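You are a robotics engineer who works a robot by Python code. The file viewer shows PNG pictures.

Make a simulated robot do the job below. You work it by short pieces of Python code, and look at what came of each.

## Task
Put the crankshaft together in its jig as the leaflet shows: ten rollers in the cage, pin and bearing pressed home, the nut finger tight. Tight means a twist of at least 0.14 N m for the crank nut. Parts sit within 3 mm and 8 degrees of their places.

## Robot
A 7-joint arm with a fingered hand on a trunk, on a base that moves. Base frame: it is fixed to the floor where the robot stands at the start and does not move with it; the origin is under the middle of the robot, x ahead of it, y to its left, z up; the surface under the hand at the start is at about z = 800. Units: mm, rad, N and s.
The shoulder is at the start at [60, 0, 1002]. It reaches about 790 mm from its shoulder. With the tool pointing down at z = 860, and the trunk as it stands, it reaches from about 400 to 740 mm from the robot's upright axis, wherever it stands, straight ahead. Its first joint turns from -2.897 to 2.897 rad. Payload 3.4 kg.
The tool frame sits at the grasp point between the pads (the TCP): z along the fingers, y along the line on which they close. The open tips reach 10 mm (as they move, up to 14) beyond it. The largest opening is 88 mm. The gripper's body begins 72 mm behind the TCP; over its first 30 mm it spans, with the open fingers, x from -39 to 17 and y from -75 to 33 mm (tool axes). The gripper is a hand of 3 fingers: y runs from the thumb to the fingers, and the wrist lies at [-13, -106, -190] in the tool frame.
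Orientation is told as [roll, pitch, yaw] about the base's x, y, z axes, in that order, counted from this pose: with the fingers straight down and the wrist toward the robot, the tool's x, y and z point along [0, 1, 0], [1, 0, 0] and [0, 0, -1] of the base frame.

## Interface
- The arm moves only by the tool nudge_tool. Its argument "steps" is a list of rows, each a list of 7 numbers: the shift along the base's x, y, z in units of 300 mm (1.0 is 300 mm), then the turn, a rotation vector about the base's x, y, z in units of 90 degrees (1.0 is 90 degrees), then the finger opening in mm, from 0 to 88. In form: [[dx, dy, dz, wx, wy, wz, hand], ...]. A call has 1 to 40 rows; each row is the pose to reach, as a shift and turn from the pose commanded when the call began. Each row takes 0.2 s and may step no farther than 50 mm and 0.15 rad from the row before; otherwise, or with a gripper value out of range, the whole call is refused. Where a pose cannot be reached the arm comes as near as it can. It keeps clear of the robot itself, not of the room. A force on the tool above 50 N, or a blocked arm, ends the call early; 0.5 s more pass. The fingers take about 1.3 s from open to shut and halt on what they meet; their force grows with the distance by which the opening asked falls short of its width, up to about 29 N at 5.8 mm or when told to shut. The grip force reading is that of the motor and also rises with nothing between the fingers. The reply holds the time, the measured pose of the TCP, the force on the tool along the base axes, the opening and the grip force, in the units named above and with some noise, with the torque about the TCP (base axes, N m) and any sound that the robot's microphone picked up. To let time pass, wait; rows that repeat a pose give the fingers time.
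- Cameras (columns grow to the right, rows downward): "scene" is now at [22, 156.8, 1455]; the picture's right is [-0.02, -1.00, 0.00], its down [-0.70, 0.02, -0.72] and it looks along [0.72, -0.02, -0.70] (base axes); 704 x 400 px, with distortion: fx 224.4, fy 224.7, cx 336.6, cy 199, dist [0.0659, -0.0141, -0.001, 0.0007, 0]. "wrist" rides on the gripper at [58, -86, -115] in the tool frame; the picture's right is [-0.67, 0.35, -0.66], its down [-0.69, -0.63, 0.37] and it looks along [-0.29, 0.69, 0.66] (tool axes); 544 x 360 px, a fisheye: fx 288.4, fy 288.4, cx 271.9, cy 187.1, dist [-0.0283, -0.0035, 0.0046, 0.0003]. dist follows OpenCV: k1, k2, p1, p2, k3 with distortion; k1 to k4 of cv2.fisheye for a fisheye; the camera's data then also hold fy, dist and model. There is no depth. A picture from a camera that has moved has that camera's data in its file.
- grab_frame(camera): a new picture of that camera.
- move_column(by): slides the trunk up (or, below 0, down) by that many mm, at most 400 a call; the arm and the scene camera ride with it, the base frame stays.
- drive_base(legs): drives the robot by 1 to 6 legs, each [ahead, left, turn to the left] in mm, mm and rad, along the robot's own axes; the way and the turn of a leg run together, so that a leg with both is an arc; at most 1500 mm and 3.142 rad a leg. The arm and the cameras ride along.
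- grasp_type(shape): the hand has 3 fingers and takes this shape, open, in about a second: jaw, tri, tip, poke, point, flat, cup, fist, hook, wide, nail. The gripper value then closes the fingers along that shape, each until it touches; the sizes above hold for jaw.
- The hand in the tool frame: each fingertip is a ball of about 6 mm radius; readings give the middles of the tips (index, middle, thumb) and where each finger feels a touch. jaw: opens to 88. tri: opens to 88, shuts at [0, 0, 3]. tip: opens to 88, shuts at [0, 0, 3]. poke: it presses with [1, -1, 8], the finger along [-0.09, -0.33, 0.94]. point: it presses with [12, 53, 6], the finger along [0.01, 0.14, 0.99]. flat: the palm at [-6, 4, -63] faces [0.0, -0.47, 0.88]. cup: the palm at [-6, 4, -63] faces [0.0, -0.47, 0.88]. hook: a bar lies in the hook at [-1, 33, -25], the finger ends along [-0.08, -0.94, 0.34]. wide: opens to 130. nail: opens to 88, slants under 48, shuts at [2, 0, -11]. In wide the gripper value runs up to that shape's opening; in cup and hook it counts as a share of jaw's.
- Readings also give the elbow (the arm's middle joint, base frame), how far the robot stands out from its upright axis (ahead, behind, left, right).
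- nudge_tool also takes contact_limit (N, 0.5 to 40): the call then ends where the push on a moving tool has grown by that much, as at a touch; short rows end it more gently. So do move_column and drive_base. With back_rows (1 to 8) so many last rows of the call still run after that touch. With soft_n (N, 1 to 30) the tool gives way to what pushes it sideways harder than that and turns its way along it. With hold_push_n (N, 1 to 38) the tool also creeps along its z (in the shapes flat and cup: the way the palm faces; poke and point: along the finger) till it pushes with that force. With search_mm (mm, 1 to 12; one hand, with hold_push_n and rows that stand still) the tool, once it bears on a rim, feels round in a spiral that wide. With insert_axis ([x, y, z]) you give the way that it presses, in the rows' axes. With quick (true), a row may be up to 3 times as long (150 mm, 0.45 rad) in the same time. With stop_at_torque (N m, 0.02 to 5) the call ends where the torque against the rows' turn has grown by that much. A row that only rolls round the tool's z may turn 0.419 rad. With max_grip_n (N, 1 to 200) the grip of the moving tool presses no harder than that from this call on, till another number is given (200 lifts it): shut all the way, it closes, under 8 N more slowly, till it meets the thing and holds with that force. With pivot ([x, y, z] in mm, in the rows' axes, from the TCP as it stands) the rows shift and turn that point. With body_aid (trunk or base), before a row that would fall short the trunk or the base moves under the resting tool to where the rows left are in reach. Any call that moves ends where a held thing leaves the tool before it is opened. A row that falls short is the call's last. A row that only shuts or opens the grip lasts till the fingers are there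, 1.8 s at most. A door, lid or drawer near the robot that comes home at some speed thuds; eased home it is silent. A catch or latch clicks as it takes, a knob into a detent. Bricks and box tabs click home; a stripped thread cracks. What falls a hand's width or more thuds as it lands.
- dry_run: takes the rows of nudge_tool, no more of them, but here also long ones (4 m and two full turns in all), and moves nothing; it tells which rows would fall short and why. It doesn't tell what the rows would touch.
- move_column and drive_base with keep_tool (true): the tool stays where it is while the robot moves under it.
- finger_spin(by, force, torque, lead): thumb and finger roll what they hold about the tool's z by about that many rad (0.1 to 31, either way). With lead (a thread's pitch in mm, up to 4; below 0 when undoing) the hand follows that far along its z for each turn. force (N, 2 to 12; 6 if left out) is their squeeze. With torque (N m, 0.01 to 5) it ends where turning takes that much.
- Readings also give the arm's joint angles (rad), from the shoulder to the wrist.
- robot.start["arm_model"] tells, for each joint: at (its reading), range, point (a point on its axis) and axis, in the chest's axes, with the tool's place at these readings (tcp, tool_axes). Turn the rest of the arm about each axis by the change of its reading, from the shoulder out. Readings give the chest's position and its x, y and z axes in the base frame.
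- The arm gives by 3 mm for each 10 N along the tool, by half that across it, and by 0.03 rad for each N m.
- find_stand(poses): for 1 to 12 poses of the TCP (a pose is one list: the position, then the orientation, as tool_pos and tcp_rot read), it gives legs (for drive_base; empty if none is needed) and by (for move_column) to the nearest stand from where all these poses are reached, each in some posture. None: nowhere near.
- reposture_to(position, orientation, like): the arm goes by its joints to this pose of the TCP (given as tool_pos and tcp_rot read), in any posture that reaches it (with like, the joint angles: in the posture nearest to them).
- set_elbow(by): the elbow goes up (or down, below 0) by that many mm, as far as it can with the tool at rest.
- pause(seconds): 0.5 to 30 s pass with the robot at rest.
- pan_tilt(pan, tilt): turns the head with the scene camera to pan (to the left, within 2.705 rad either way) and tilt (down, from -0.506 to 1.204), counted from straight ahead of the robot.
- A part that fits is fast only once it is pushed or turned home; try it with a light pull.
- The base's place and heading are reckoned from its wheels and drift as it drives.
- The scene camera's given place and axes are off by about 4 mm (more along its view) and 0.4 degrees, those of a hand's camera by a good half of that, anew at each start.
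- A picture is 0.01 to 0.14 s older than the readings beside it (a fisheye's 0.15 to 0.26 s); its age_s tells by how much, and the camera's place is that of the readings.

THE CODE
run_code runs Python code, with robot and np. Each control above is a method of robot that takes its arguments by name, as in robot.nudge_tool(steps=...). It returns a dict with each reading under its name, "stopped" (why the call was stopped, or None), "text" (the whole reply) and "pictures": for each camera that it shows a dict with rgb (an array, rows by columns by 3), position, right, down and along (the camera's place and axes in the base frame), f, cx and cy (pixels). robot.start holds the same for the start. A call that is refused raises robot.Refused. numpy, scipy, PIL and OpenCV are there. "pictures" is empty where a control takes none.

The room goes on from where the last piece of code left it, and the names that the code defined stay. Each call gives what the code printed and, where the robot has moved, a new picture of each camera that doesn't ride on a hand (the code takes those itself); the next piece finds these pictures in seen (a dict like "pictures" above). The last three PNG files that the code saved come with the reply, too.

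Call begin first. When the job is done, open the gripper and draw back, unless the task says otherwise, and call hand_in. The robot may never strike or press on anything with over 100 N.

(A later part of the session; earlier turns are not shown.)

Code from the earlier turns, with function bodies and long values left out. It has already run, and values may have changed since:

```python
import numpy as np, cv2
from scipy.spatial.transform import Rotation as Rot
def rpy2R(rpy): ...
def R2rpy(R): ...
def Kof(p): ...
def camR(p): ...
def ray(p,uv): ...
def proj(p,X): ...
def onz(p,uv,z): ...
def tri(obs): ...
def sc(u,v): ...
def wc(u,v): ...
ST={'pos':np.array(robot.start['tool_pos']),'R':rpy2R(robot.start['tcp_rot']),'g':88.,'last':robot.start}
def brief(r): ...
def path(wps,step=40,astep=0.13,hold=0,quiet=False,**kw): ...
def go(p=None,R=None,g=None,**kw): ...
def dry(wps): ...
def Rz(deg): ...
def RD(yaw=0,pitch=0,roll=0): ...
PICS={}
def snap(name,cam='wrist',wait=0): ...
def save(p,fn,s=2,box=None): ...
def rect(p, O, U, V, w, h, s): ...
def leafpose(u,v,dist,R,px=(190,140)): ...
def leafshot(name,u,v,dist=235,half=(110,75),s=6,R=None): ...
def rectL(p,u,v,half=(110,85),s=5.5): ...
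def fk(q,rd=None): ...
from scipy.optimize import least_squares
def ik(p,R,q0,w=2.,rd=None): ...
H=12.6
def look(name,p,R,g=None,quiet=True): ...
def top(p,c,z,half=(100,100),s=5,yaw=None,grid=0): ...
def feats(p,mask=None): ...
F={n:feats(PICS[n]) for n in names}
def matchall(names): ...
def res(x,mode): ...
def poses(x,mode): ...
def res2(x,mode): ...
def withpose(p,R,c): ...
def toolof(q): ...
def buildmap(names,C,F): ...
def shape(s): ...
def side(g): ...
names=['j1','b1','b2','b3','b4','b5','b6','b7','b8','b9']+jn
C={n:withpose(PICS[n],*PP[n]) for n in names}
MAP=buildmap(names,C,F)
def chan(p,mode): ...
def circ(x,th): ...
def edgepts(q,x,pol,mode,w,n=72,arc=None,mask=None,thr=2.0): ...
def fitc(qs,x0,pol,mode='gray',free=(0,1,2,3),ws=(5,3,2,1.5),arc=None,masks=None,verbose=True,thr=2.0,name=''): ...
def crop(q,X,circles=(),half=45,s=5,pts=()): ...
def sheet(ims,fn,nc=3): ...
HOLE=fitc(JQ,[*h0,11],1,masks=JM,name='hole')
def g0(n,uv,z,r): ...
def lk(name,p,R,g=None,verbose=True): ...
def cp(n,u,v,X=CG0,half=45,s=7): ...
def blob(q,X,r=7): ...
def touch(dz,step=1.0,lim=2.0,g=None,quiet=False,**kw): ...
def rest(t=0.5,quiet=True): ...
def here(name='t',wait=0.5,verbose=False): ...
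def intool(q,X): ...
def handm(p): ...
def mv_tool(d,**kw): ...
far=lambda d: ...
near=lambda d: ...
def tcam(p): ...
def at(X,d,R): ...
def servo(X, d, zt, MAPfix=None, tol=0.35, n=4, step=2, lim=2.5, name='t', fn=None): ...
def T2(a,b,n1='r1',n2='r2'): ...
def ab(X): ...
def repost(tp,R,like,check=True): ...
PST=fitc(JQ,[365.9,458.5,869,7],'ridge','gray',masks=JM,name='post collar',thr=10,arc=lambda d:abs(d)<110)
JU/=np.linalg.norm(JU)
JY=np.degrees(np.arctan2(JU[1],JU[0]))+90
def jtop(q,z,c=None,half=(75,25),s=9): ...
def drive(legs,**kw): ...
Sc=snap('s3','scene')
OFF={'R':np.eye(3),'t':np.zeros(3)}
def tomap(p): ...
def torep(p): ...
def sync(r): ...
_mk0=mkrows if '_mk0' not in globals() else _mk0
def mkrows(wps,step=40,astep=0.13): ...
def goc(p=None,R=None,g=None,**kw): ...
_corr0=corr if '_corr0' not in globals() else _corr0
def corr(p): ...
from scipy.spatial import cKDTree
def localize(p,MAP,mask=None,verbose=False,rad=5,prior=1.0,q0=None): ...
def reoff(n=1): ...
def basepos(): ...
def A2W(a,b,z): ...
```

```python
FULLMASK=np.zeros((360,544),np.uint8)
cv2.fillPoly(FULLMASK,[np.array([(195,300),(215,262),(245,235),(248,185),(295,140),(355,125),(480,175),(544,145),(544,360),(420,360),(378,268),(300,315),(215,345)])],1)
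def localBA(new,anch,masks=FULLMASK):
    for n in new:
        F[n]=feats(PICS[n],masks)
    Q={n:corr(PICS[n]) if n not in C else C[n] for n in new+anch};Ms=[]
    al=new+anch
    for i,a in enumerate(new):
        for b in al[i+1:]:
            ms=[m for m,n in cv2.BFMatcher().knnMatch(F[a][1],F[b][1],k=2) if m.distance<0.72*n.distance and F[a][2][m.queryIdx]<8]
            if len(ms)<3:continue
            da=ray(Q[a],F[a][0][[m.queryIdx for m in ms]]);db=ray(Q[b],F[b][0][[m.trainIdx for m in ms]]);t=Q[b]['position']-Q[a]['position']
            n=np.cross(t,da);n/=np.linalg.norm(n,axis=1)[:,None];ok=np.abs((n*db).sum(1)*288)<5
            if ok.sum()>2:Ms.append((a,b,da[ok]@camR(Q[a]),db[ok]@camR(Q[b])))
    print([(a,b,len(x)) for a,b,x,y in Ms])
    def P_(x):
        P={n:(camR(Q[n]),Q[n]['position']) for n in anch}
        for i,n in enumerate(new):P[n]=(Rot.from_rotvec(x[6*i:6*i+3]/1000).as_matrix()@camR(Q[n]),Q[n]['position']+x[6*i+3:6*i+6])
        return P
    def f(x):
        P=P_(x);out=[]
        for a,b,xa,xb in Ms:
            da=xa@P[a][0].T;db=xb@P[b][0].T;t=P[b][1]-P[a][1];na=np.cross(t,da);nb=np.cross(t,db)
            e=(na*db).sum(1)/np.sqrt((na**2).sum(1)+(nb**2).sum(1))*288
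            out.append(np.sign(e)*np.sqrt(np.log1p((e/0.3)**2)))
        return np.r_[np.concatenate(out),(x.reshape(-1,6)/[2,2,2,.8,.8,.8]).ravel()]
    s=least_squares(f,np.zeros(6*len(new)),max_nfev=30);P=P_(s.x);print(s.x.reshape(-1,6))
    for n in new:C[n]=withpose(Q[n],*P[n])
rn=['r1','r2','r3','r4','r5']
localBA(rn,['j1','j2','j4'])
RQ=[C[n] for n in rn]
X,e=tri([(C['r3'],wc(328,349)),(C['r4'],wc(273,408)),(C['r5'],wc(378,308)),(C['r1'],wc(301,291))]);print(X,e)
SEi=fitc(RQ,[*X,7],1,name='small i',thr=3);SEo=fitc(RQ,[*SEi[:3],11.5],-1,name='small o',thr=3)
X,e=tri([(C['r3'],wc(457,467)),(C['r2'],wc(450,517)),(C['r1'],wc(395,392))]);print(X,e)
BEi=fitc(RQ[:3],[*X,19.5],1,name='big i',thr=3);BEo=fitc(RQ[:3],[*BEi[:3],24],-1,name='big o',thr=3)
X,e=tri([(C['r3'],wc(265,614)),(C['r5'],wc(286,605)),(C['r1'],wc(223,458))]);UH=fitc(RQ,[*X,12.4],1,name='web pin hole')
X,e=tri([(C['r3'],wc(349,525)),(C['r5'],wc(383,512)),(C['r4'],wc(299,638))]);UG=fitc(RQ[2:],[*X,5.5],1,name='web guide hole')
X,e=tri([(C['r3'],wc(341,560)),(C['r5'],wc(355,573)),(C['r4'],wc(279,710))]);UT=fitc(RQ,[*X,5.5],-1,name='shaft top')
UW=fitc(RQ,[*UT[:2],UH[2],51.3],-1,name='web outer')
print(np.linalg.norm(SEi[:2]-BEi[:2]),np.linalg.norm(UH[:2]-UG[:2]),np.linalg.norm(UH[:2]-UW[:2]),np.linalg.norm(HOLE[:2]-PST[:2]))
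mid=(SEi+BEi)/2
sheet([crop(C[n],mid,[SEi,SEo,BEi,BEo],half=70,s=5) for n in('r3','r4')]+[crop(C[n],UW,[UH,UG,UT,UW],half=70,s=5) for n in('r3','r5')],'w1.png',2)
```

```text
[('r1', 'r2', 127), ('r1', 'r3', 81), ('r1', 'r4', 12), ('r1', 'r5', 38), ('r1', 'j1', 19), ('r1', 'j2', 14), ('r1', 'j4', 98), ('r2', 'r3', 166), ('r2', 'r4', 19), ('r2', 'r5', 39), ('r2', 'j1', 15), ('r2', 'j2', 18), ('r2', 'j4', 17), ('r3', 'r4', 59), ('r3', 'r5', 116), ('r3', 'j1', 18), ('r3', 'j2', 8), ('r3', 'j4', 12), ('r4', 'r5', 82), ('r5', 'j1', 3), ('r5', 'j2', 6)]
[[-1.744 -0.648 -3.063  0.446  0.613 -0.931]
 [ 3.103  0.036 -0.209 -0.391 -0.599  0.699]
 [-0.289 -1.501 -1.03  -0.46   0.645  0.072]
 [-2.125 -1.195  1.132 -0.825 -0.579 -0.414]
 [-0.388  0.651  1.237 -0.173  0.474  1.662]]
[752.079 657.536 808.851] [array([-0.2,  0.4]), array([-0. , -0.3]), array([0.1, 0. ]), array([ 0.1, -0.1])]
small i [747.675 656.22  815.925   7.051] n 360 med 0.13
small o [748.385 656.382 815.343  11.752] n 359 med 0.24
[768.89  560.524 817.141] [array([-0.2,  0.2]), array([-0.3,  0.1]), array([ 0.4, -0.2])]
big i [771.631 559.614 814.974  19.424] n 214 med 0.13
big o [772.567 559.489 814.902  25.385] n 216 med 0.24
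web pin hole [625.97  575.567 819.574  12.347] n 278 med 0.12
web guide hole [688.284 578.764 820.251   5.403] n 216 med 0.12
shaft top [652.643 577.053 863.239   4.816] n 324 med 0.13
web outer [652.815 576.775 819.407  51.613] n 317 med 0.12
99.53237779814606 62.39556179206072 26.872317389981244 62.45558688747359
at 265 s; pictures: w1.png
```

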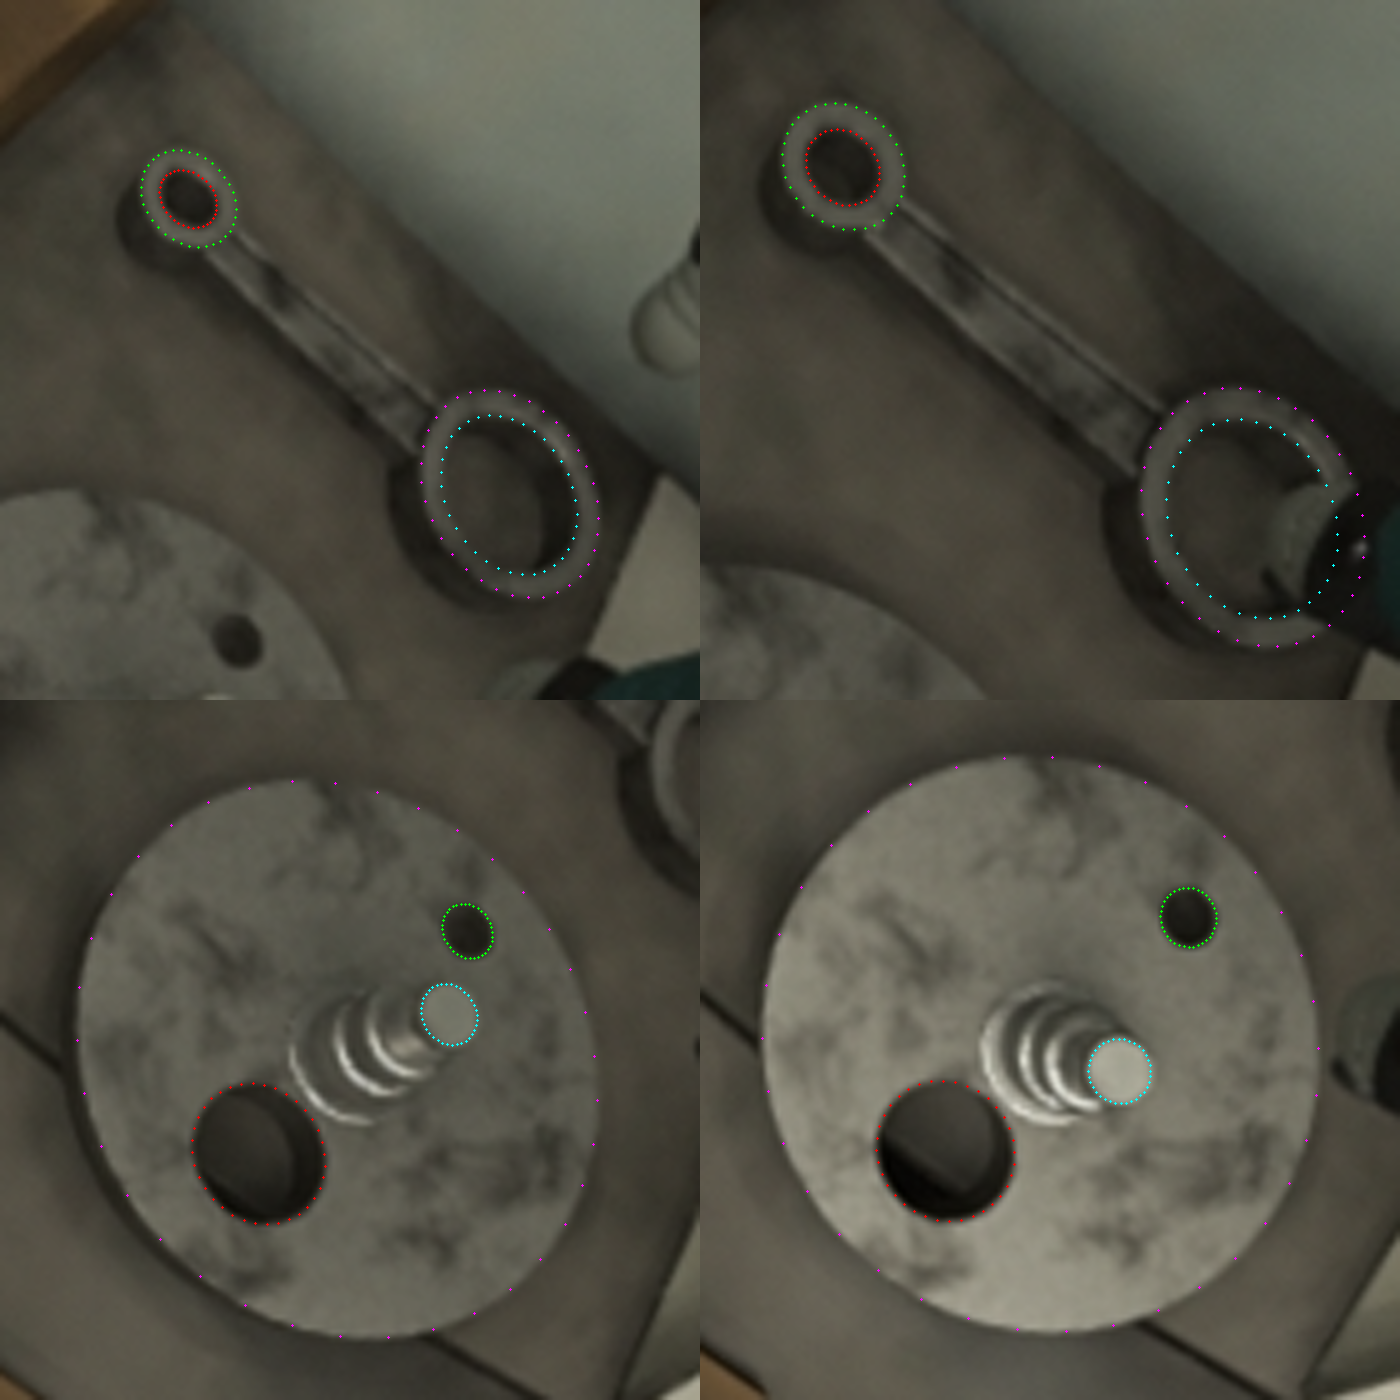

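```python
MAP=buildmap(names+rn,C,F);print(len(np.unique(MAP[0],axis=0)))
RB=(BEi[:2]+BEo[:2])/2;RS=(SEi[:2]+SEo[:2])/2;ru=(RS-RB)/np.linalg.norm(RS-RB);RY=np.degrees(np.arctan2(ru[1],ru[0]))-90;print(RY)
GP=np.r_[RB+ru*69,812];print(ab(GP))
PL=np.r_[HOLE[:2]+JU*69,863];print(ab(PL))
def chest_at(a,b):
    rd=dict(ST['last']);c=torep(A2W(a,b,0));c[2]=rd['chest position'][2];rd['chest position']=c;return rd
for (a,b) in[(131,383),(30,383),(30,500),(30,190),(30,50)]:
  for sg in(1,-1):
    rd=chest_at(a,b);qq=np.array([0,0.1,0,1.6,0,0.8,0]);mx=0
    for t in np.linspace(0,1,13):
        qq,e=ik(torep(PL+[0,0,100]),RD(JY+sg*180*t,-4),qq,w=3,rd=rd);mx=max(mx,e)
    qq,e=ik(torep(PL),RD(JY+sg*180,-4),qq,w=3,rd=rd)
    print(a,b,sg,qq,round(e,1),round(mx,1))
```

```text
2754
13.970134624272234
[873.917 446.628 812.   ]
[459.183 236.359 863.   ]
131 383 1 [-1.942 -0.844 -1.991  1.8   -0.704  1.803 -2.918] 0.0 1.9
131 383 -1 [ 2.511 -0.999  1.841  1.8    0.448  1.637  2.213] 0.0 0.1
30 383 1 [ 0.799  1.049  0.974  1.232 -0.753  1.981 -3.002] 0.0 27.0
30 383 -1 [ 0.087  0.829 -0.271  1.231 -0.038  1.779  2.782] 0.0 2.7
30 500 1 [ 1.065  1.198  1.225  1.222 -1.121  2.007 -3.002] 41.2 65.2
30 500 -1 [ 0.231  1.083 -0.537  0.852  0.051  1.875  2.469] 0.0 11.7
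30 190 1 [-0.067  0.759  0.1    1.326  0.026  1.768 -3.002] 0.0 2.1
30 190 -1 [-0.533  0.85  -0.622  1.326  0.394  1.83   2.986] 0.0 9.5
30 50 1 [-0.156  0.963  0.462  1.049 -0.034  1.827 -2.602] 0.0 7.8
30 50 -1 [-0.983  1.136 -1.124  1.21   0.948  2.007  3.002] 19.0 45.7
at 265 s; pictures: none, as the robot has not moved
```

```python
Rr=RD(RY,-4)
r=dry([(torep(GP+[0,0,60]),Rr,None),(torep(GP),Rr,None)])
goc(GP+A2W(-15,-5,90),Rr,28,step=20)
goc(GP+[0,0,28],Rr,step=10,contact_limit=4);print(ST['last']['joint angles'],ST['last']['elbow'])
q=here('r6',verbose=True)
a=fitc([q],SEi,1,free=(0,1),thr=3);b=fitc([q],SEo,-1,free=(0,1),thr=3);c=fitc([q],BEo,-1,free=(0,1),thr=3,masks=[FULLMASK])
print(toolof(q)[0]-GP)
save(q,'w1.png',2);sheet([crop(q,GP,[a,b,BEo,BEi],half=100,s=5,pts=[GP])],'w2.png',1)
```

```text
every row is in reach
fingertips at the last pose, as now bent (base frame): [[779.0, 644.0, 810.0], [782.0, 630.0, 811.0], [729.0, 624.0, 808.0]]
stopped=None | clock=266.6 | tool_pos=[742.2, 618.4, 901.3] | tcp_rot=[-0.002, -0.072, 0.244] | ft_force=[0.0, -0.4, -0.4] | ft_torque=[-0.01, 0.03, 0.03] | finger_gap=28.3 | grip_force=0.1 {"joints allow a turn about the tool's z of": [0.524, -0.349]}
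stopped=None | clock=269.6 | tool_pos=[754.3, 626.8, 839.5] | tcp_rot=[-0.002, -0.072, 0.244] | ft_force=[-0.3, -0.1, 0.8] | ft_torque=[0.02, 0.0, 0.03] | finger_gap=28.2 | grip_force=0.2 {"joints allow a turn about the tool's z of": [0.349, -0.349]}
[-0.14, 1.194, -0.157, 0.637, 0.133, 0.6, 0.023] [341.8, 505.6, 1067.5]
loc 5 [-0.434  0.419 -0.026 -0.842 -0.172  0.014] 0.06
Traceback (most recent call last):
  File "code55", line 7, in <module>
    a=fitc([q],SEi,1,free=(0,1),thr=3);b=fitc([q],SEo,-1,free=(0,1),thr=3);c=fitc([q],BEo,-1,free=(0,1),thr=3,masks=[FULLMASK])
  File "code26", line 36, in fitc
    s=least_squares(f,x[free],loss='cauchy',f_scale=max(0.3,w/6));x[free]=s.x
  File "code26", line 35, in f
    return np.concatenate([((proj(q,circ(z,e[0]))-e[1])*e[2]).sum(1) for q,e in zip(qs,E) if len(e[0])])
           ~~~~~~~~~~~~~~^^^^^^^^^^^^^^^^^^^^^^^^^^^^^^^^^^^^^^^^^^^^^^^^^^^^^^^^^^^^^^^^^^^^^^^^^^^^^^^
ValueError: need at least one array to concatenate
at 270 s; pictures: scene
```

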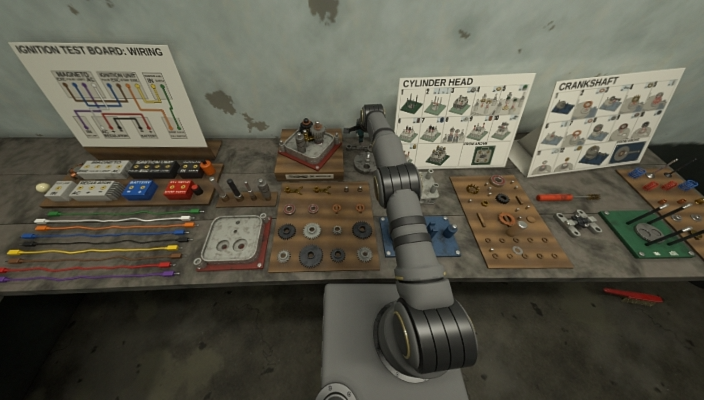

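```python
print(a,b,toolof(q)[0]-GP)
save(q,'w1.png',2);sheet([crop(q,GP,[a,b,BEo,BEi],half=100,s=5,pts=[GP])],'w2.png',1)
```

```text
30 50 [-1.083 -2.101 27.56 ]
Traceback (most recent call last):
  File "code56", line 3, in <module>
    save(q,'w1.png',2);sheet([crop(q,GP,[a,b,BEo,BEi],half=100,s=5,pts=[GP])],'w2.png',1)
                              ~~~~^^^^^^^^^^^^^^^^^^^^^^^^^^^^^^^^^^^^^^^^^^
  File "code26", line 45, in crop
    u=(proj(q,circ(x,np.linspace(0,2*np.pi,36,endpoint=False)))-c+half+.5)*s-.5
              ~~~~^^^^^^^^^^^^^^^^^^^^^^^^^^^^^^^^^^^^^^^^^^^^
  File "code26", line 11, in circ
    def circ(x,th):return np.c_[x[0]+x[3]*np.cos(th),x[1]+x[3]*np.sin(th),np.full(len(th),x[2])]
                                ~^^^
TypeError: 'int' object is not subscriptable
at 270 s; pictures: w1.png
```

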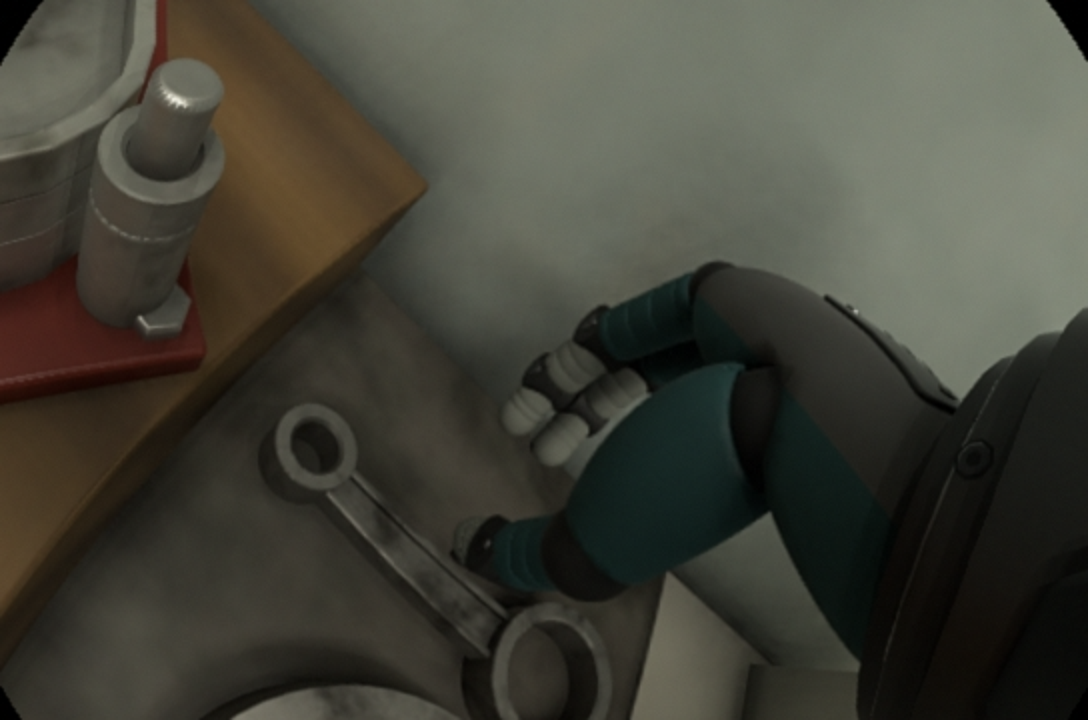

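```python
print(proj(q,SEi[:3]),proj(q,BEi[:3]),toolof(q)[0],q['position'],corr(PICS['r6'])['position'],PICS['r6']['position'])
sheet([crop(q,GP,[SEi,SEo,BEo,BEi],half=120,s=4,pts=[GP])],'w2.png',1)
```

```text
[191.633 211.144] [302.02  305.855] [754.358 624.41  839.56 ] [649.754 656.9   947.401] [650.596 657.072 947.386] [650.9 661.4 947.1]
at 270 s; pictures: w2.png
```

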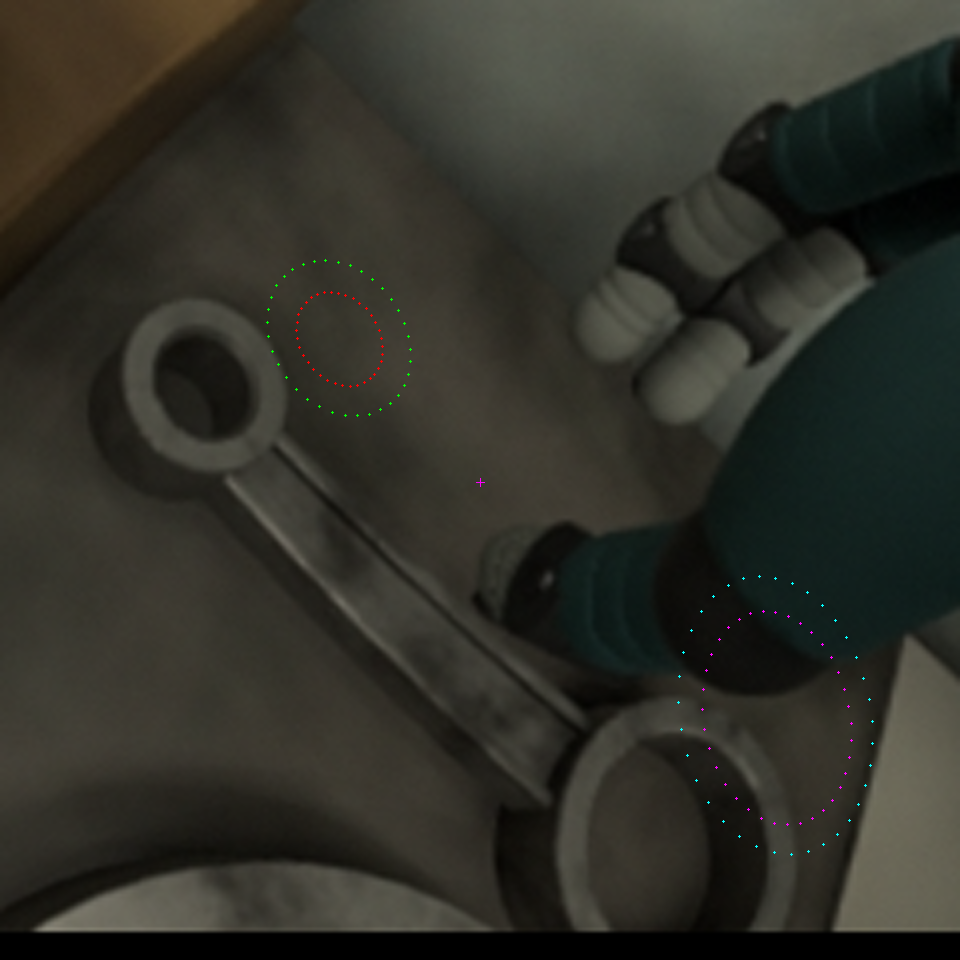

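```python
im=crop(q,onz(q,(200,180),810),[SEi,SEo,BEo,BEi,UW],half=200,s=2.5,pts=[[685.175,703.364,900.914],[781.894,704.333,850.562],[792.471,694.36,800],[828.367,530.469,802.905]])
sheet([im],'w2.png',1)
for z in(815.5,):
    print(onz(q,wc(315,447),z),onz(q,wc(552,677),z))
print(ST['last']['text'])
```

```text
[724.908 661.937 815.5  ] [736.731 565.048 815.5  ]
clock: 270.1
tool_pos: [754.6, 626.4, 839.8]
tcp_rot: [-0.002, -0.072, 0.244]
ft_force: [0.2, 0.0, 0.0]
mean force: [0.39, 0.18, 0.56]
ft_torque: [0.02, -0.01, 0.0]
finger_gap: 28.2
grip_force: 0.0
shape: tri
fingertips: [[6.7, 19.2, 3.4], [-6.7, 20.3, 3.2], [-0.3, -20.9, 2.5]]
joint angles: [-0.14, 1.196, -0.155, 0.635, 0.134, 0.602, 0.021]
elbow: [345.0, 500.5, 1067.0]
trunk travel left (down, up): [-476.0, 114.0]
robot x, y, heading: [44.0, 405.3, 0.212]
stands out: [791.0, 262.0, 280.0, 280.0]
chest position: [43.9, 408.9, 1001.6]
chest axes: [[0.9777, 0.21, -0.0003], [-0.21, 0.9777, -0.0007], [0.0001, 0.0007, 1.0]]
head pan, tilt: [0.0, 0.949]
at 270 s; pictures: w2.png
```

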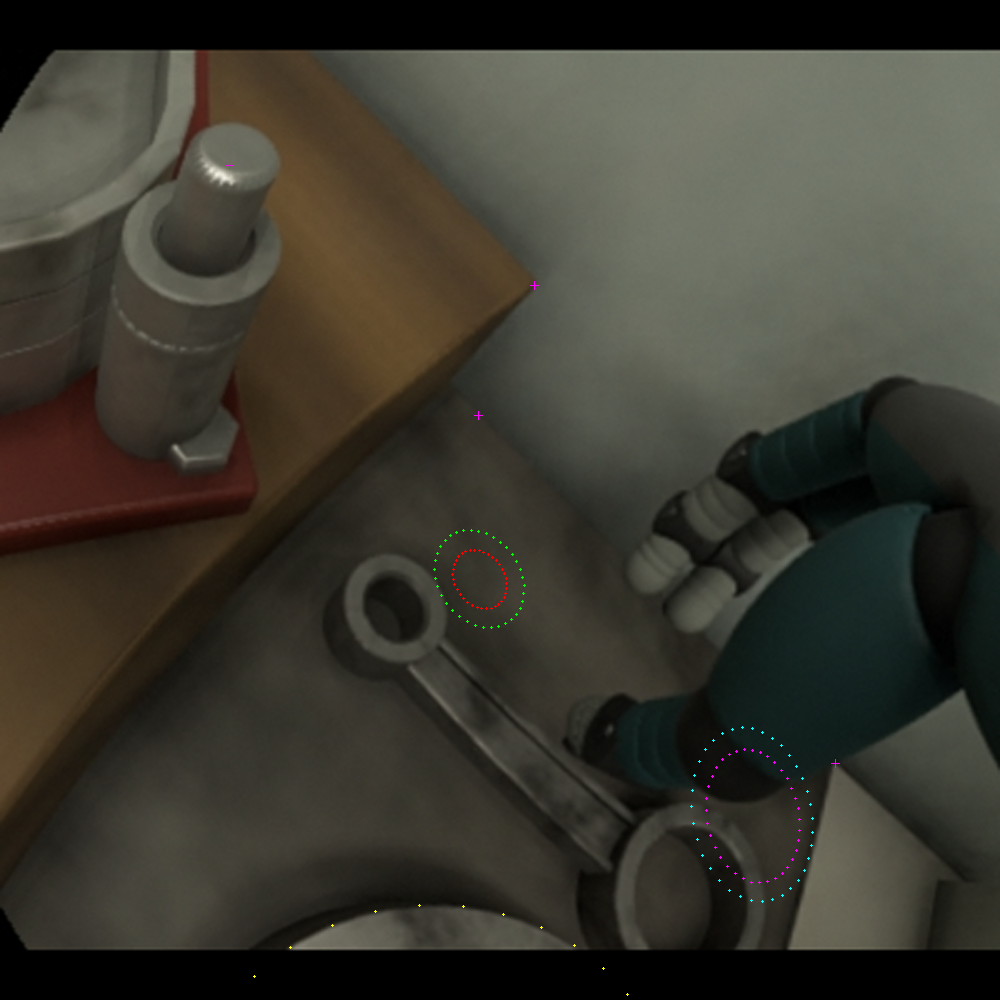

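```python
print('post',onz(q,wc(188,85),901),proj(q,np.array([685.175,703.364,900.914])))
q1=q
q2=lk('r7',A2W(850,435,885),RD(H,-2))
SEi=fitc([q1,q2],[724.9,661.9,815.5,7.05],1,free=(0,1,2),thr=3,name='si');SEo=fitc([q1,q2],[*SEi[:3],11.75],-1,free=(0,1,2),thr=3,name='so')
BEi=fitc([q1,q2],[736.7,565,815.5,19.4],1,free=(0,1),thr=3,name='bi',ws=(8,5,3,2));BEo=fitc([q1,q2],[*BEi[:3],25.4],-1,free=(0,1),thr=3,name='bo')
print(np.linalg.norm(SEi[:2]-BEi[:2]))
sheet([crop(x,(SEi+BEi)/2,[SEi,SEo,BEi,BEo,UW],half=100,s=3.5) for x in(q1,q2)],'w1.png',2);save(q2,'w2.png')
```

```text
post [686.192 704.318 901.   ] [91.486 45.521]
loc 31 [-0.339 -0.425  2.896 -1.093 -0.352 -0.733] 0.42
si [722.989 661.276 819.764   7.05 ] n 125 med 0.25
so [725.957 661.998 815.083  11.75 ] n 144 med 0.14
bi [737.088 563.441 815.5    19.4  ] n 109 med 0.14
bo [737.915 562.944 815.5    25.4  ] n 98 med 0.24
98.84506083219188
at 271 s; pictures: scene, w1.png, w2.png
```

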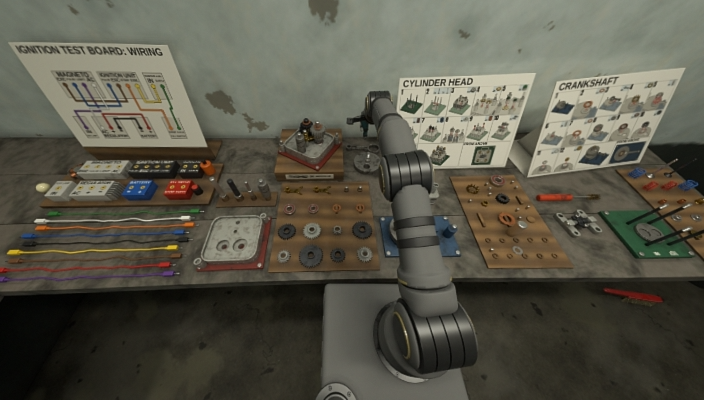

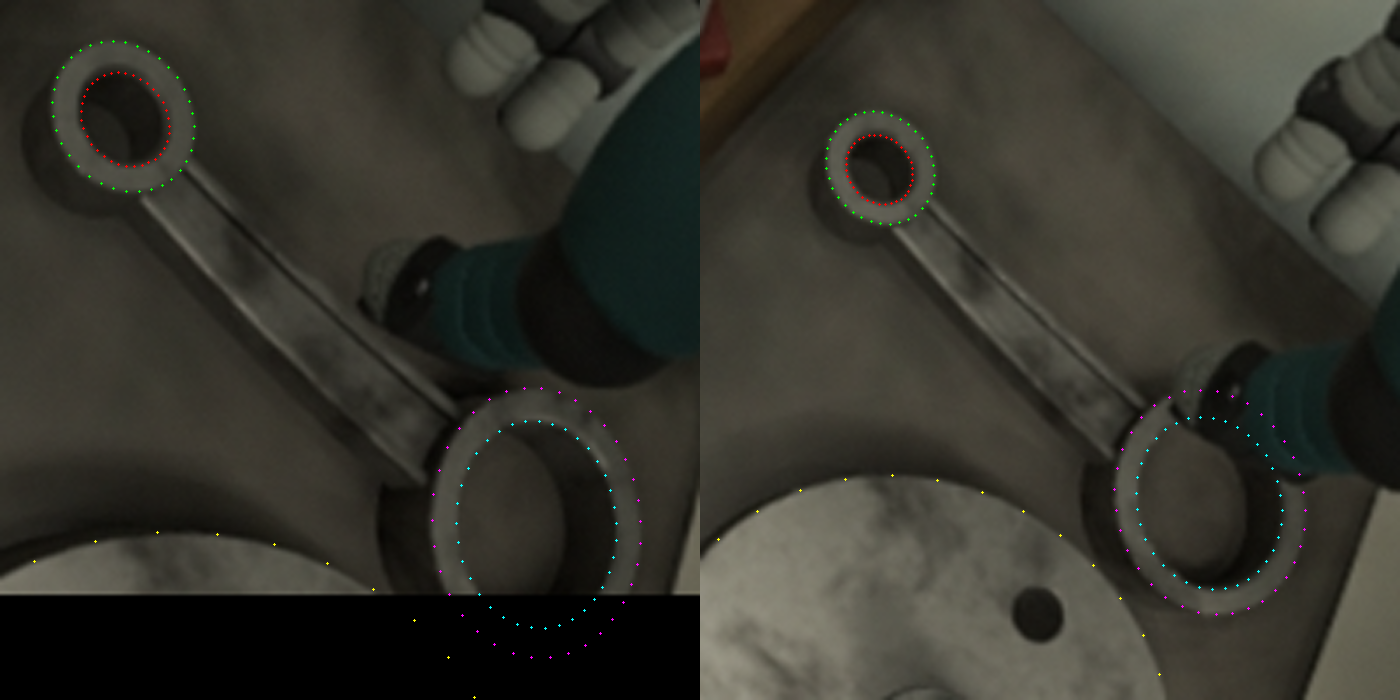

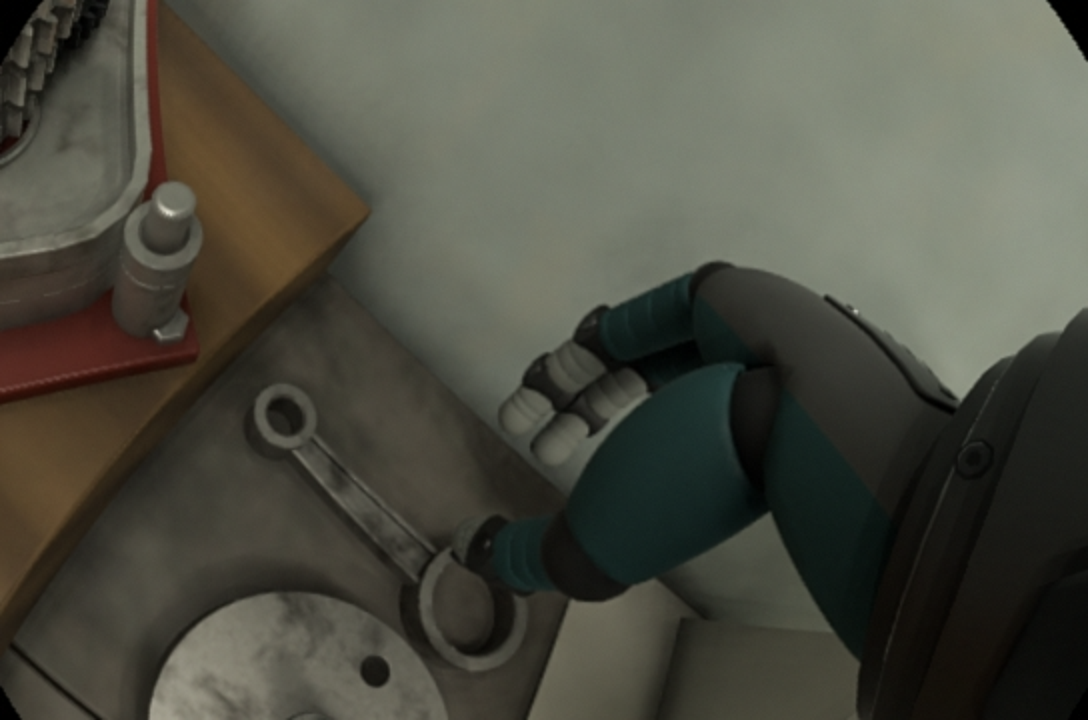

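```python
RB=(BEi[:2]+BEo[:2])/2;RS=SEo[:2]-[0.3,0.1];ru=(RS-RB)/np.linalg.norm(RS-RB);RY=np.degrees(np.arctan2(ru[1],ru[0]))-90;print(RY)
GP=np.r_[RS-ru*31,812];Rr=RD(RY,0)
goc(GP+[0,0,50],Rr,28,step=20,quiet=True)
goc(GP+[0,0,16],Rr,step=8,contact_limit=4);print(ST['last']['joint angles'])
q=here('r8',verbose=True)
so=fitc([q],[*RS,815.5,11.75],-1,free=(0,1),thr=3);si=fitc([q],[*RS,815.5,7.05],1,free=(0,1),thr=3)
d=intool(q,(so+si)/2);print(d)
sheet([crop(q,GP,[so,si,BEi,BEo],half=90,s=5,pts=[GP])],'w1.png',1)
if np.hypot(d[0]-31,d[1])<4:
    r=mv_tool([d[0]-31,d[1]+0.3,12],step=3,contact_limit=3)
    r=touch(8,0.7,1.8)
    q=here('r9');print(ST['last']['mean force'],ST['last']['fingertips'],ST['last'].get('touch'))
    so=fitc([q],so,-1,free=(0,1),thr=3);si=fitc([q],si,1,free=(0,1),thr=3);print(intool(q,(so+si)/2))
    sheet([crop(q,GP,[so,si,BEi,BEo],half=90,s=5,pts=[GP])],'w2.png',1)
```

```text
6.842685586936298
stopped=None | clock=274.1 | tool_pos=[730.0, 634.6, 829.1] | tcp_rot=[-0.004, -0.004, 0.12] | ft_force=[0.6, -1.3, 0.0] | ft_torque=[0.03, -0.01, 0.0] | finger_gap=28.2 | grip_force=0.1 {"joints allow a turn about the tool's z of": [0.349, -0.524]}
[-0.239, 1.133, -0.258, 0.777, 0.094, 0.614, 0.236]
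 [726.406 663.451 815.5    11.75 ] n 72 med 0.13
 [725.682 663.534 815.5     7.05 ] n 65 med 0.13
[31.801 -0.593 12.581]
stopped=None | clock=276.1 | tool_pos=[729.5, 634.0, 815.5] | tcp_rot=[-0.004, -0.005, 0.12] | ft_force=[0.2, -0.6, -0.5] | ft_torque=[-0.01, 0.0, -0.02] | finger_gap=28.2 | grip_force=0.0 {"joints allow a turn about the tool's z of": [0.349, -0.524]}
stopped=stopped in row 11: the force on the tool changed by as much as was asked; the commanded pose now lies on the row's line, as far along as the tool got | clock=278.8 | tool_pos=[729.8, 632.8, 810.4] | tcp_rot=[-0.005, -0.006, 0.119] | ft_force=[0.0, 1.2, 2.4] | ft_torque=[0.02, 0.05, -0.04] | finger_gap=28.2 | grip_force=0.0 {'touch': [None, None, [2.3, -24.3, 10.2]], "joints allow a turn about the tool's z of": [0.349, -0.524], 'stopped in row 11': "the force on the tool changed by as much as was asked; the commanded pose now lies on the row's line, as far along as the tool got"}
stopped=stopped in row 11: the force on the tool changed by as much as was asked; the commanded pose now lies on the row's line, as far along as the tool got | clock=278.8 | tool_pos=[729.8, 632.8, 810.4] | tcp_rot=[-0.005, -0.006, 0.119] | ft_force=[0.0, 1.2, 2.4] | ft_torque=[0.02, 0.05, -0.04] | finger_gap=28.2 | grip_force=0.0 {'touch': [None, None, [2.3, -24.3, 10.2]], "joints allow a turn about the tool's z of": [0.349, -0.524], 'stopped in row 11': "the force on the tool changed by as much as was asked; the commanded pose now lies on the row's line, as far along as the tool got"}
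[-0.59, 0.29, 1.77] [[6.9, 20.3, 2.4], [-6.7, 20.3, 3.2], [-0.6, -21.5, 3.9]] [None, None, [2.8, -22.5, 9.7]]
 [726.621 661.493 815.5    11.75 ] n 72 med 0.26
 [725.932 661.497 815.5     7.05 ] n 62 med 0.19
[31.302  0.147 -5.146]
at 279 s; pictures: scene, w1.png, w2.png
```

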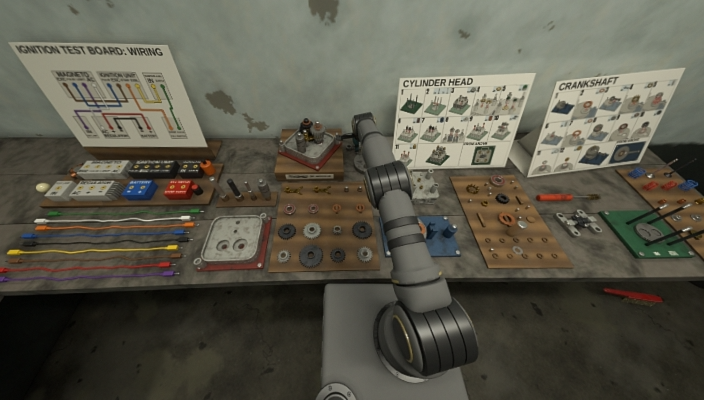

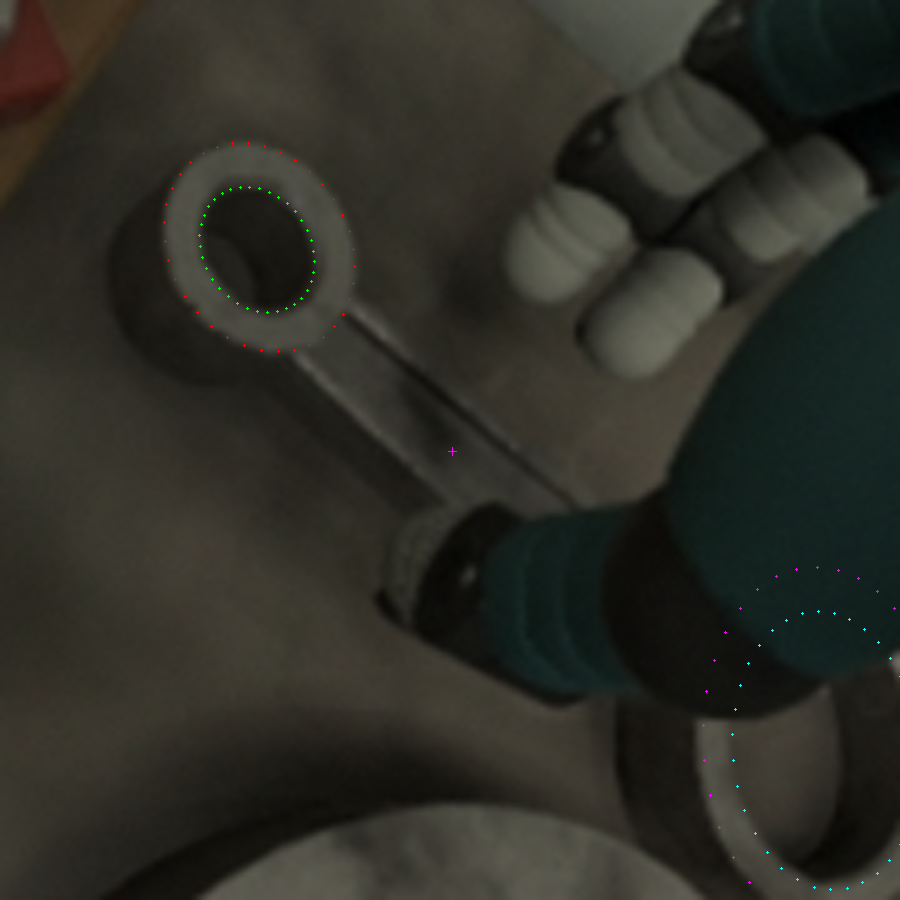

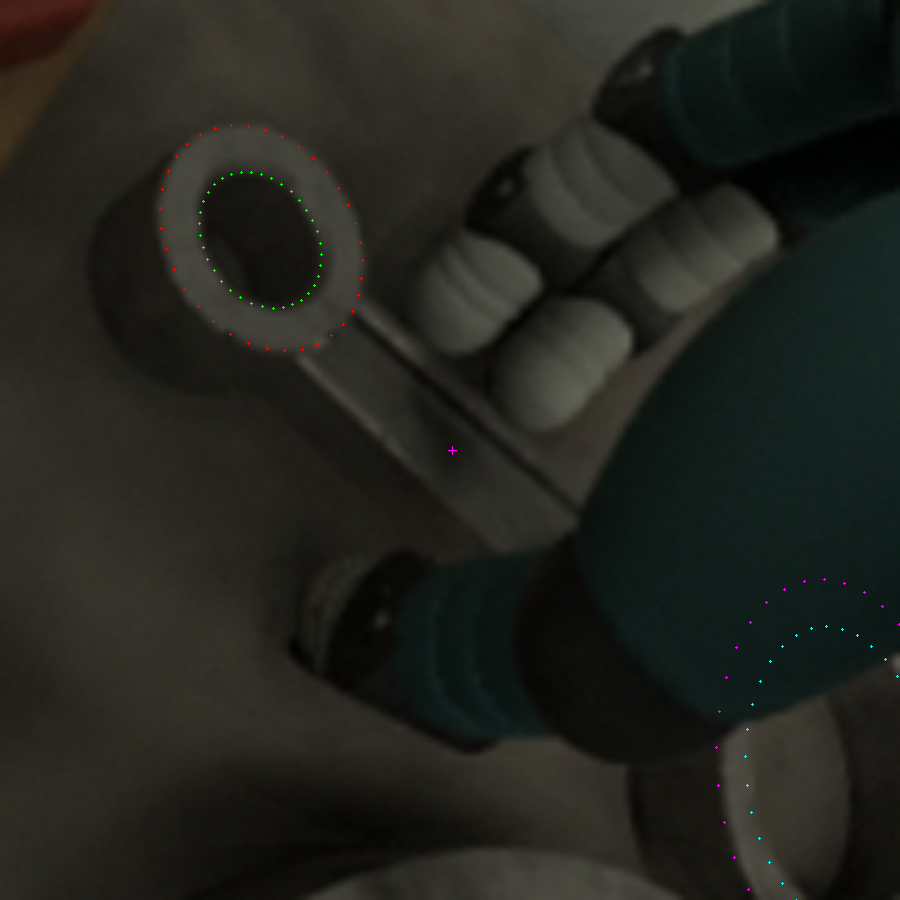

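```python
go(ST['pos']+[0,0,1.2],quiet=True)
r=go(g=0,max_grip_n=7,hold=2);r=go(g=0,max_grip_n=22,hold=3);print(r['fingertips'])
q=here('r10');t1=tcam(q)
r=go(ST['pos']+[0,0,7],step=2);rest(1.0);print(ST['last']['mean force'],ST['last']['ft_torque'],ST['last'].get('touch'))
q=here('r11');t2=tcam(q)
so=fitc([t1],[31,0,4.5,11.75],-1,free=(0,1,2),thr=3);si=fitc([t1],[31,0,4.5,7.05],1,free=(0,1,2),thr=3)
be=[so[0]-100,so[1],so[2],25.4];bi=[so[0]-100,so[1],so[2],19.4]
sheet([crop(t,[-15,0,0],[so,si,be,bi],half=120,s=3) for t in(t1,t2)],'w1.png',2)
```

```text
stopped=None | clock=282.1 | tool_pos=[729.0, 633.5, 812.0] | tcp_rot=[-0.003, -0.006, 0.12] | ft_force=[0.0, 0.4, -0.5] | ft_torque=[-0.01, 0.01, 0.04] | finger_gap=9.1 | grip_force=6.6 {'mean force': [0.05, -0.05, 0.03], 'touch': [[7.7, 4.1, 4.0], [-7.4, 5.7, 3.0], [-0.7, -8.3, 2.2]], "joints allow a turn about the tool's z of": [0.349, -0.698]}
stopped=None | clock=283.0 | tool_pos=[728.7, 634.7, 812.3] | tcp_rot=[-0.003, -0.006, 0.12] | ft_force=[-0.6, -0.1, -0.3] | ft_torque=[0.01, -0.05, 0.02] | finger_gap=8.0 | grip_force=22.1 {'mean force': [0.07, -0.02, -0.03], 'touch': [[5.4, 6.6, 2.7], [-8.2, 6.1, 2.8], [-1.4, -6.6, 2.4]], "joints allow a turn about the tool's z of": [0.349, -0.698]}
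[[6.3, 8.7, 3.1], [-8.2, 10.1, 3.1], [-0.6, -11.2, 2.3]]
stopped=None | clock=284.8 | tool_pos=[728.8, 632.9, 816.7] | tcp_rot=[-0.003, 0.003, 0.121] | ft_force=[-0.3, 0.8, -2.0] | ft_torque=[0.01, 0.01, -0.01] | finger_gap=7.9 | grip_force=21.7 {'touch': [[5.8, 5.6, 2.9], [-8.4, 6.9, 3.6], [-1.1, -6.9, 2.4]], "joints allow a turn about the tool's z of": [0.524, -0.524]}
[-0.19, -0.05, -1.72] [0.03, 0.04, -0.04] [[6.6, 5.6, 2.7], [-7.6, 6.8, 4.0], [-1.2, -6.8, 2.0]]
 [29.758  2.474  5.031 11.75 ] n 71 med 0.23
 [29.307  0.743  1.982  7.05 ] n 65 med 0.19
at 286 s; pictures: scene, w1.png
```

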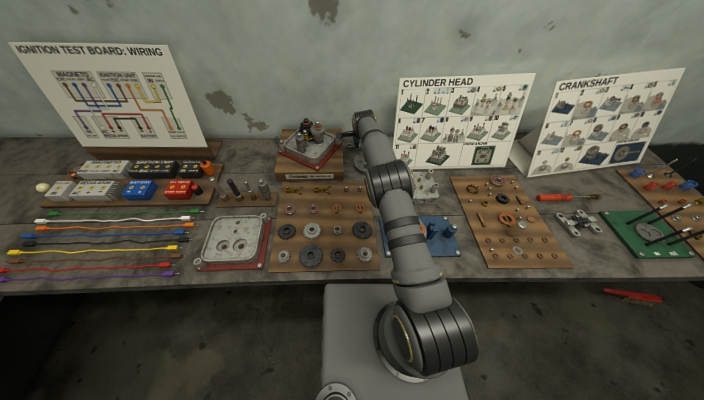

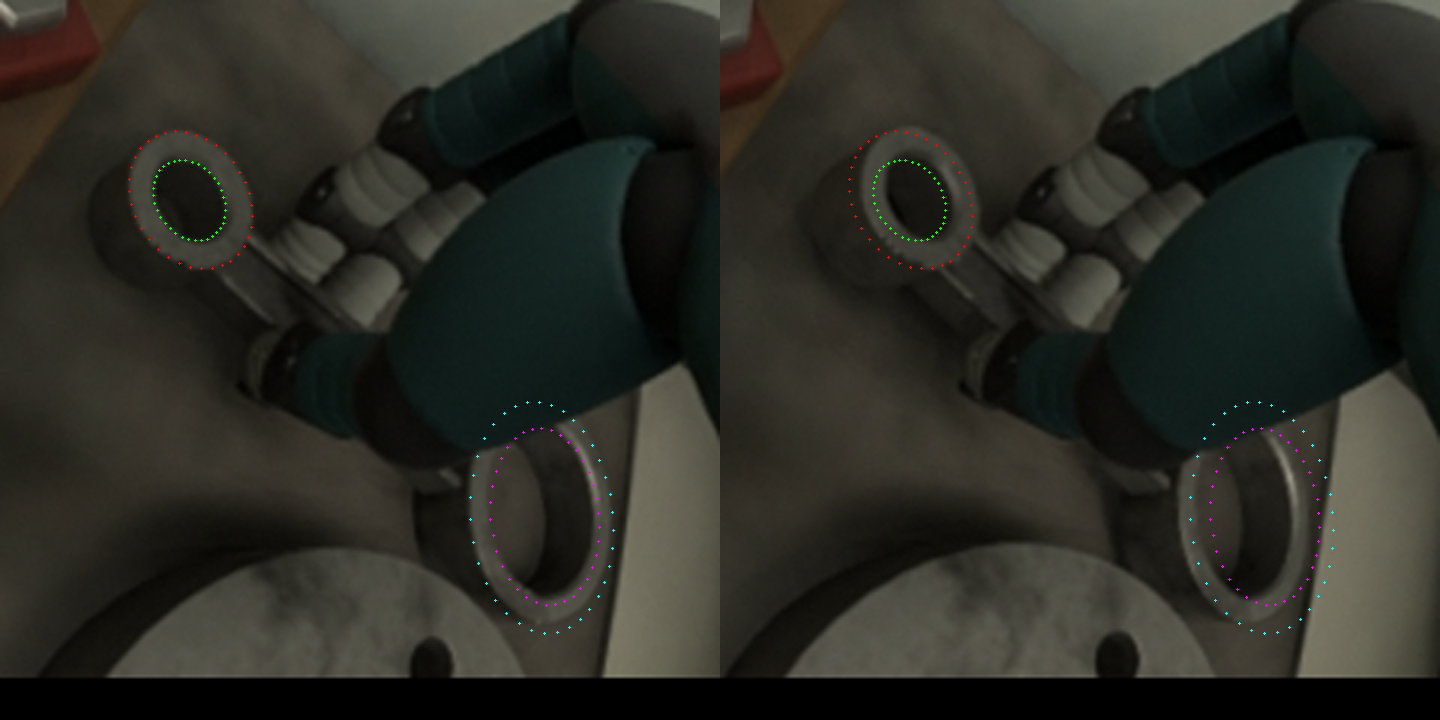

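```python
def fitpose(q,T0,circles,ws=(5,3,2,1.5),mask=None,prior=(1e-3,)*6,verbose=True):
    # circles: list of (x,y,z,r,pol,mode,thr) in the object's frame; T0=(R,t)
    R,t=T0;R=R.copy();t=np.array(t,float);Rs,ts=R.copy(),t.copy()
    def ocam(R,t):return withpose(q,R.T@camR(q),R.T@(q['position']-t))
    for w in ws:
        qo=ocam(R,t);E=[edgepts(qo,c[:4],c[4],c[5],w,mask=mask,thr=c[6]) for c in circles]
        def f(x):
            Rn=Rot.from_rotvec(x[3:]/100).as_matrix()@R;tn=t+x[:3];qo=ocam(Rn,tn)
            return np.r_[np.concatenate([((proj(qo,circ(c[:4],e[0]))-e[1])*e[2]).sum(1) for c,e in zip(circles,E) if len(e[0])]),np.array(prior)*np.r_[tn-ts,100*Rot.from_matrix(Rn@Rs.T).as_rotvec()]]
        s=least_squares(f,np.zeros(6),loss='cauchy',f_scale=max(0.3,w/6));R=Rot.from_rotvec(s.x[3:]/100).as_matrix()@R;t=t+s.x[:3]
    if verbose:print('pose t',t,'rot deg',np.degrees(Rot.from_matrix(R).as_rotvec()),[len(e[0]) for e in E],round(float(np.median(np.abs(s.fun))),2))
    return (R,t),ocam(R,t)
# rod frame: origin at the grip point on the top plane, x to the small end
RODC=[(30,0,0,11.7,-1,'gray',3),(30,0,0,7.0,1,'gray',3),(-70,0,0,25.3,-1,'gray',3),(-70,0,0,19.45,1,'gray',3)]
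def tealmask(p):
    im=cv2.GaussianBlur(p['rgb'],(5,5),0).astype(int);return cv2.dilate((im[...,1]>im[...,0]*1.25+2).astype(np.uint8),np.ones((7,7)))
T1,o1=fitpose(t1,(np.eye(3),[0,1.5,4]),RODC,mask=tealmask(t1),prior=(0.05,0.05,0.3,0.05,0.01,0.01))
T2_,o2=fitpose(t2,(Rot.from_euler('y',-3,degrees=True).as_matrix(),T1[1]),RODC,mask=tealmask(t2),prior=(0.05,0.05,0.3,0.05,0.01,0.01))
r=go(ST['pos']+[0,0,9],step=3);ims=[crop(o,[-15,0,0],[c[:4] for c in RODC],half=120,s=3) for o in(o1,o2)];TR=T2_
for i in range(2):
    q=here(wait=1.5);print(ST['last']['mean force']);t=tcam(q);TR,o=fitpose(t,TR,RODC,mask=tealmask(t),prior=(0.05,0.05,0.3,0.05,0.01,0.01));ims.append(crop(o,[-15,0,0],[c[:4] for c in RODC],half=120,s=3))
sheet(ims,'w1.png',2)
```

```text
pose t [-0.374  1.366  3.53 ] rot deg [ 1.031 -0.383  1.194] [69, 66, 42, 52] 0.25
pose t [-0.907  1.086  3.417] rot deg [ 2.168 -4.397  1.34 ] [72, 62, 41, 54] 0.26
stopped=None | clock=287.3 | tool_pos=[727.7, 633.2, 827.2] | tcp_rot=[-0.002, 0.002, 0.121] | ft_force=[0.0, 1.0, -1.8] | ft_torque=[0.02, -0.01, 0.02] | finger_gap=7.6 | grip_force=22.1 {'touch': [[6.3, 6.1, 2.7], [-8.3, 7.0, 2.8], [0.1, -7.2, 2.2]], "joints allow a turn about the tool's z of": [0.349, -0.698]}
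[0.08, 0.05, -2.24]
pose t [-2.496 -0.387  4.088] rot deg [ 1.268 -4.241  0.437] [64, 67, 6, 16] 0.42
[0.08, 0.05, -1.91]
pose t [-2.233  0.438  4.865] rot deg [ 2.372 -4.506  0.437] [64, 69, 6, 15] 0.44
at 290 s; pictures: scene, w1.png
```

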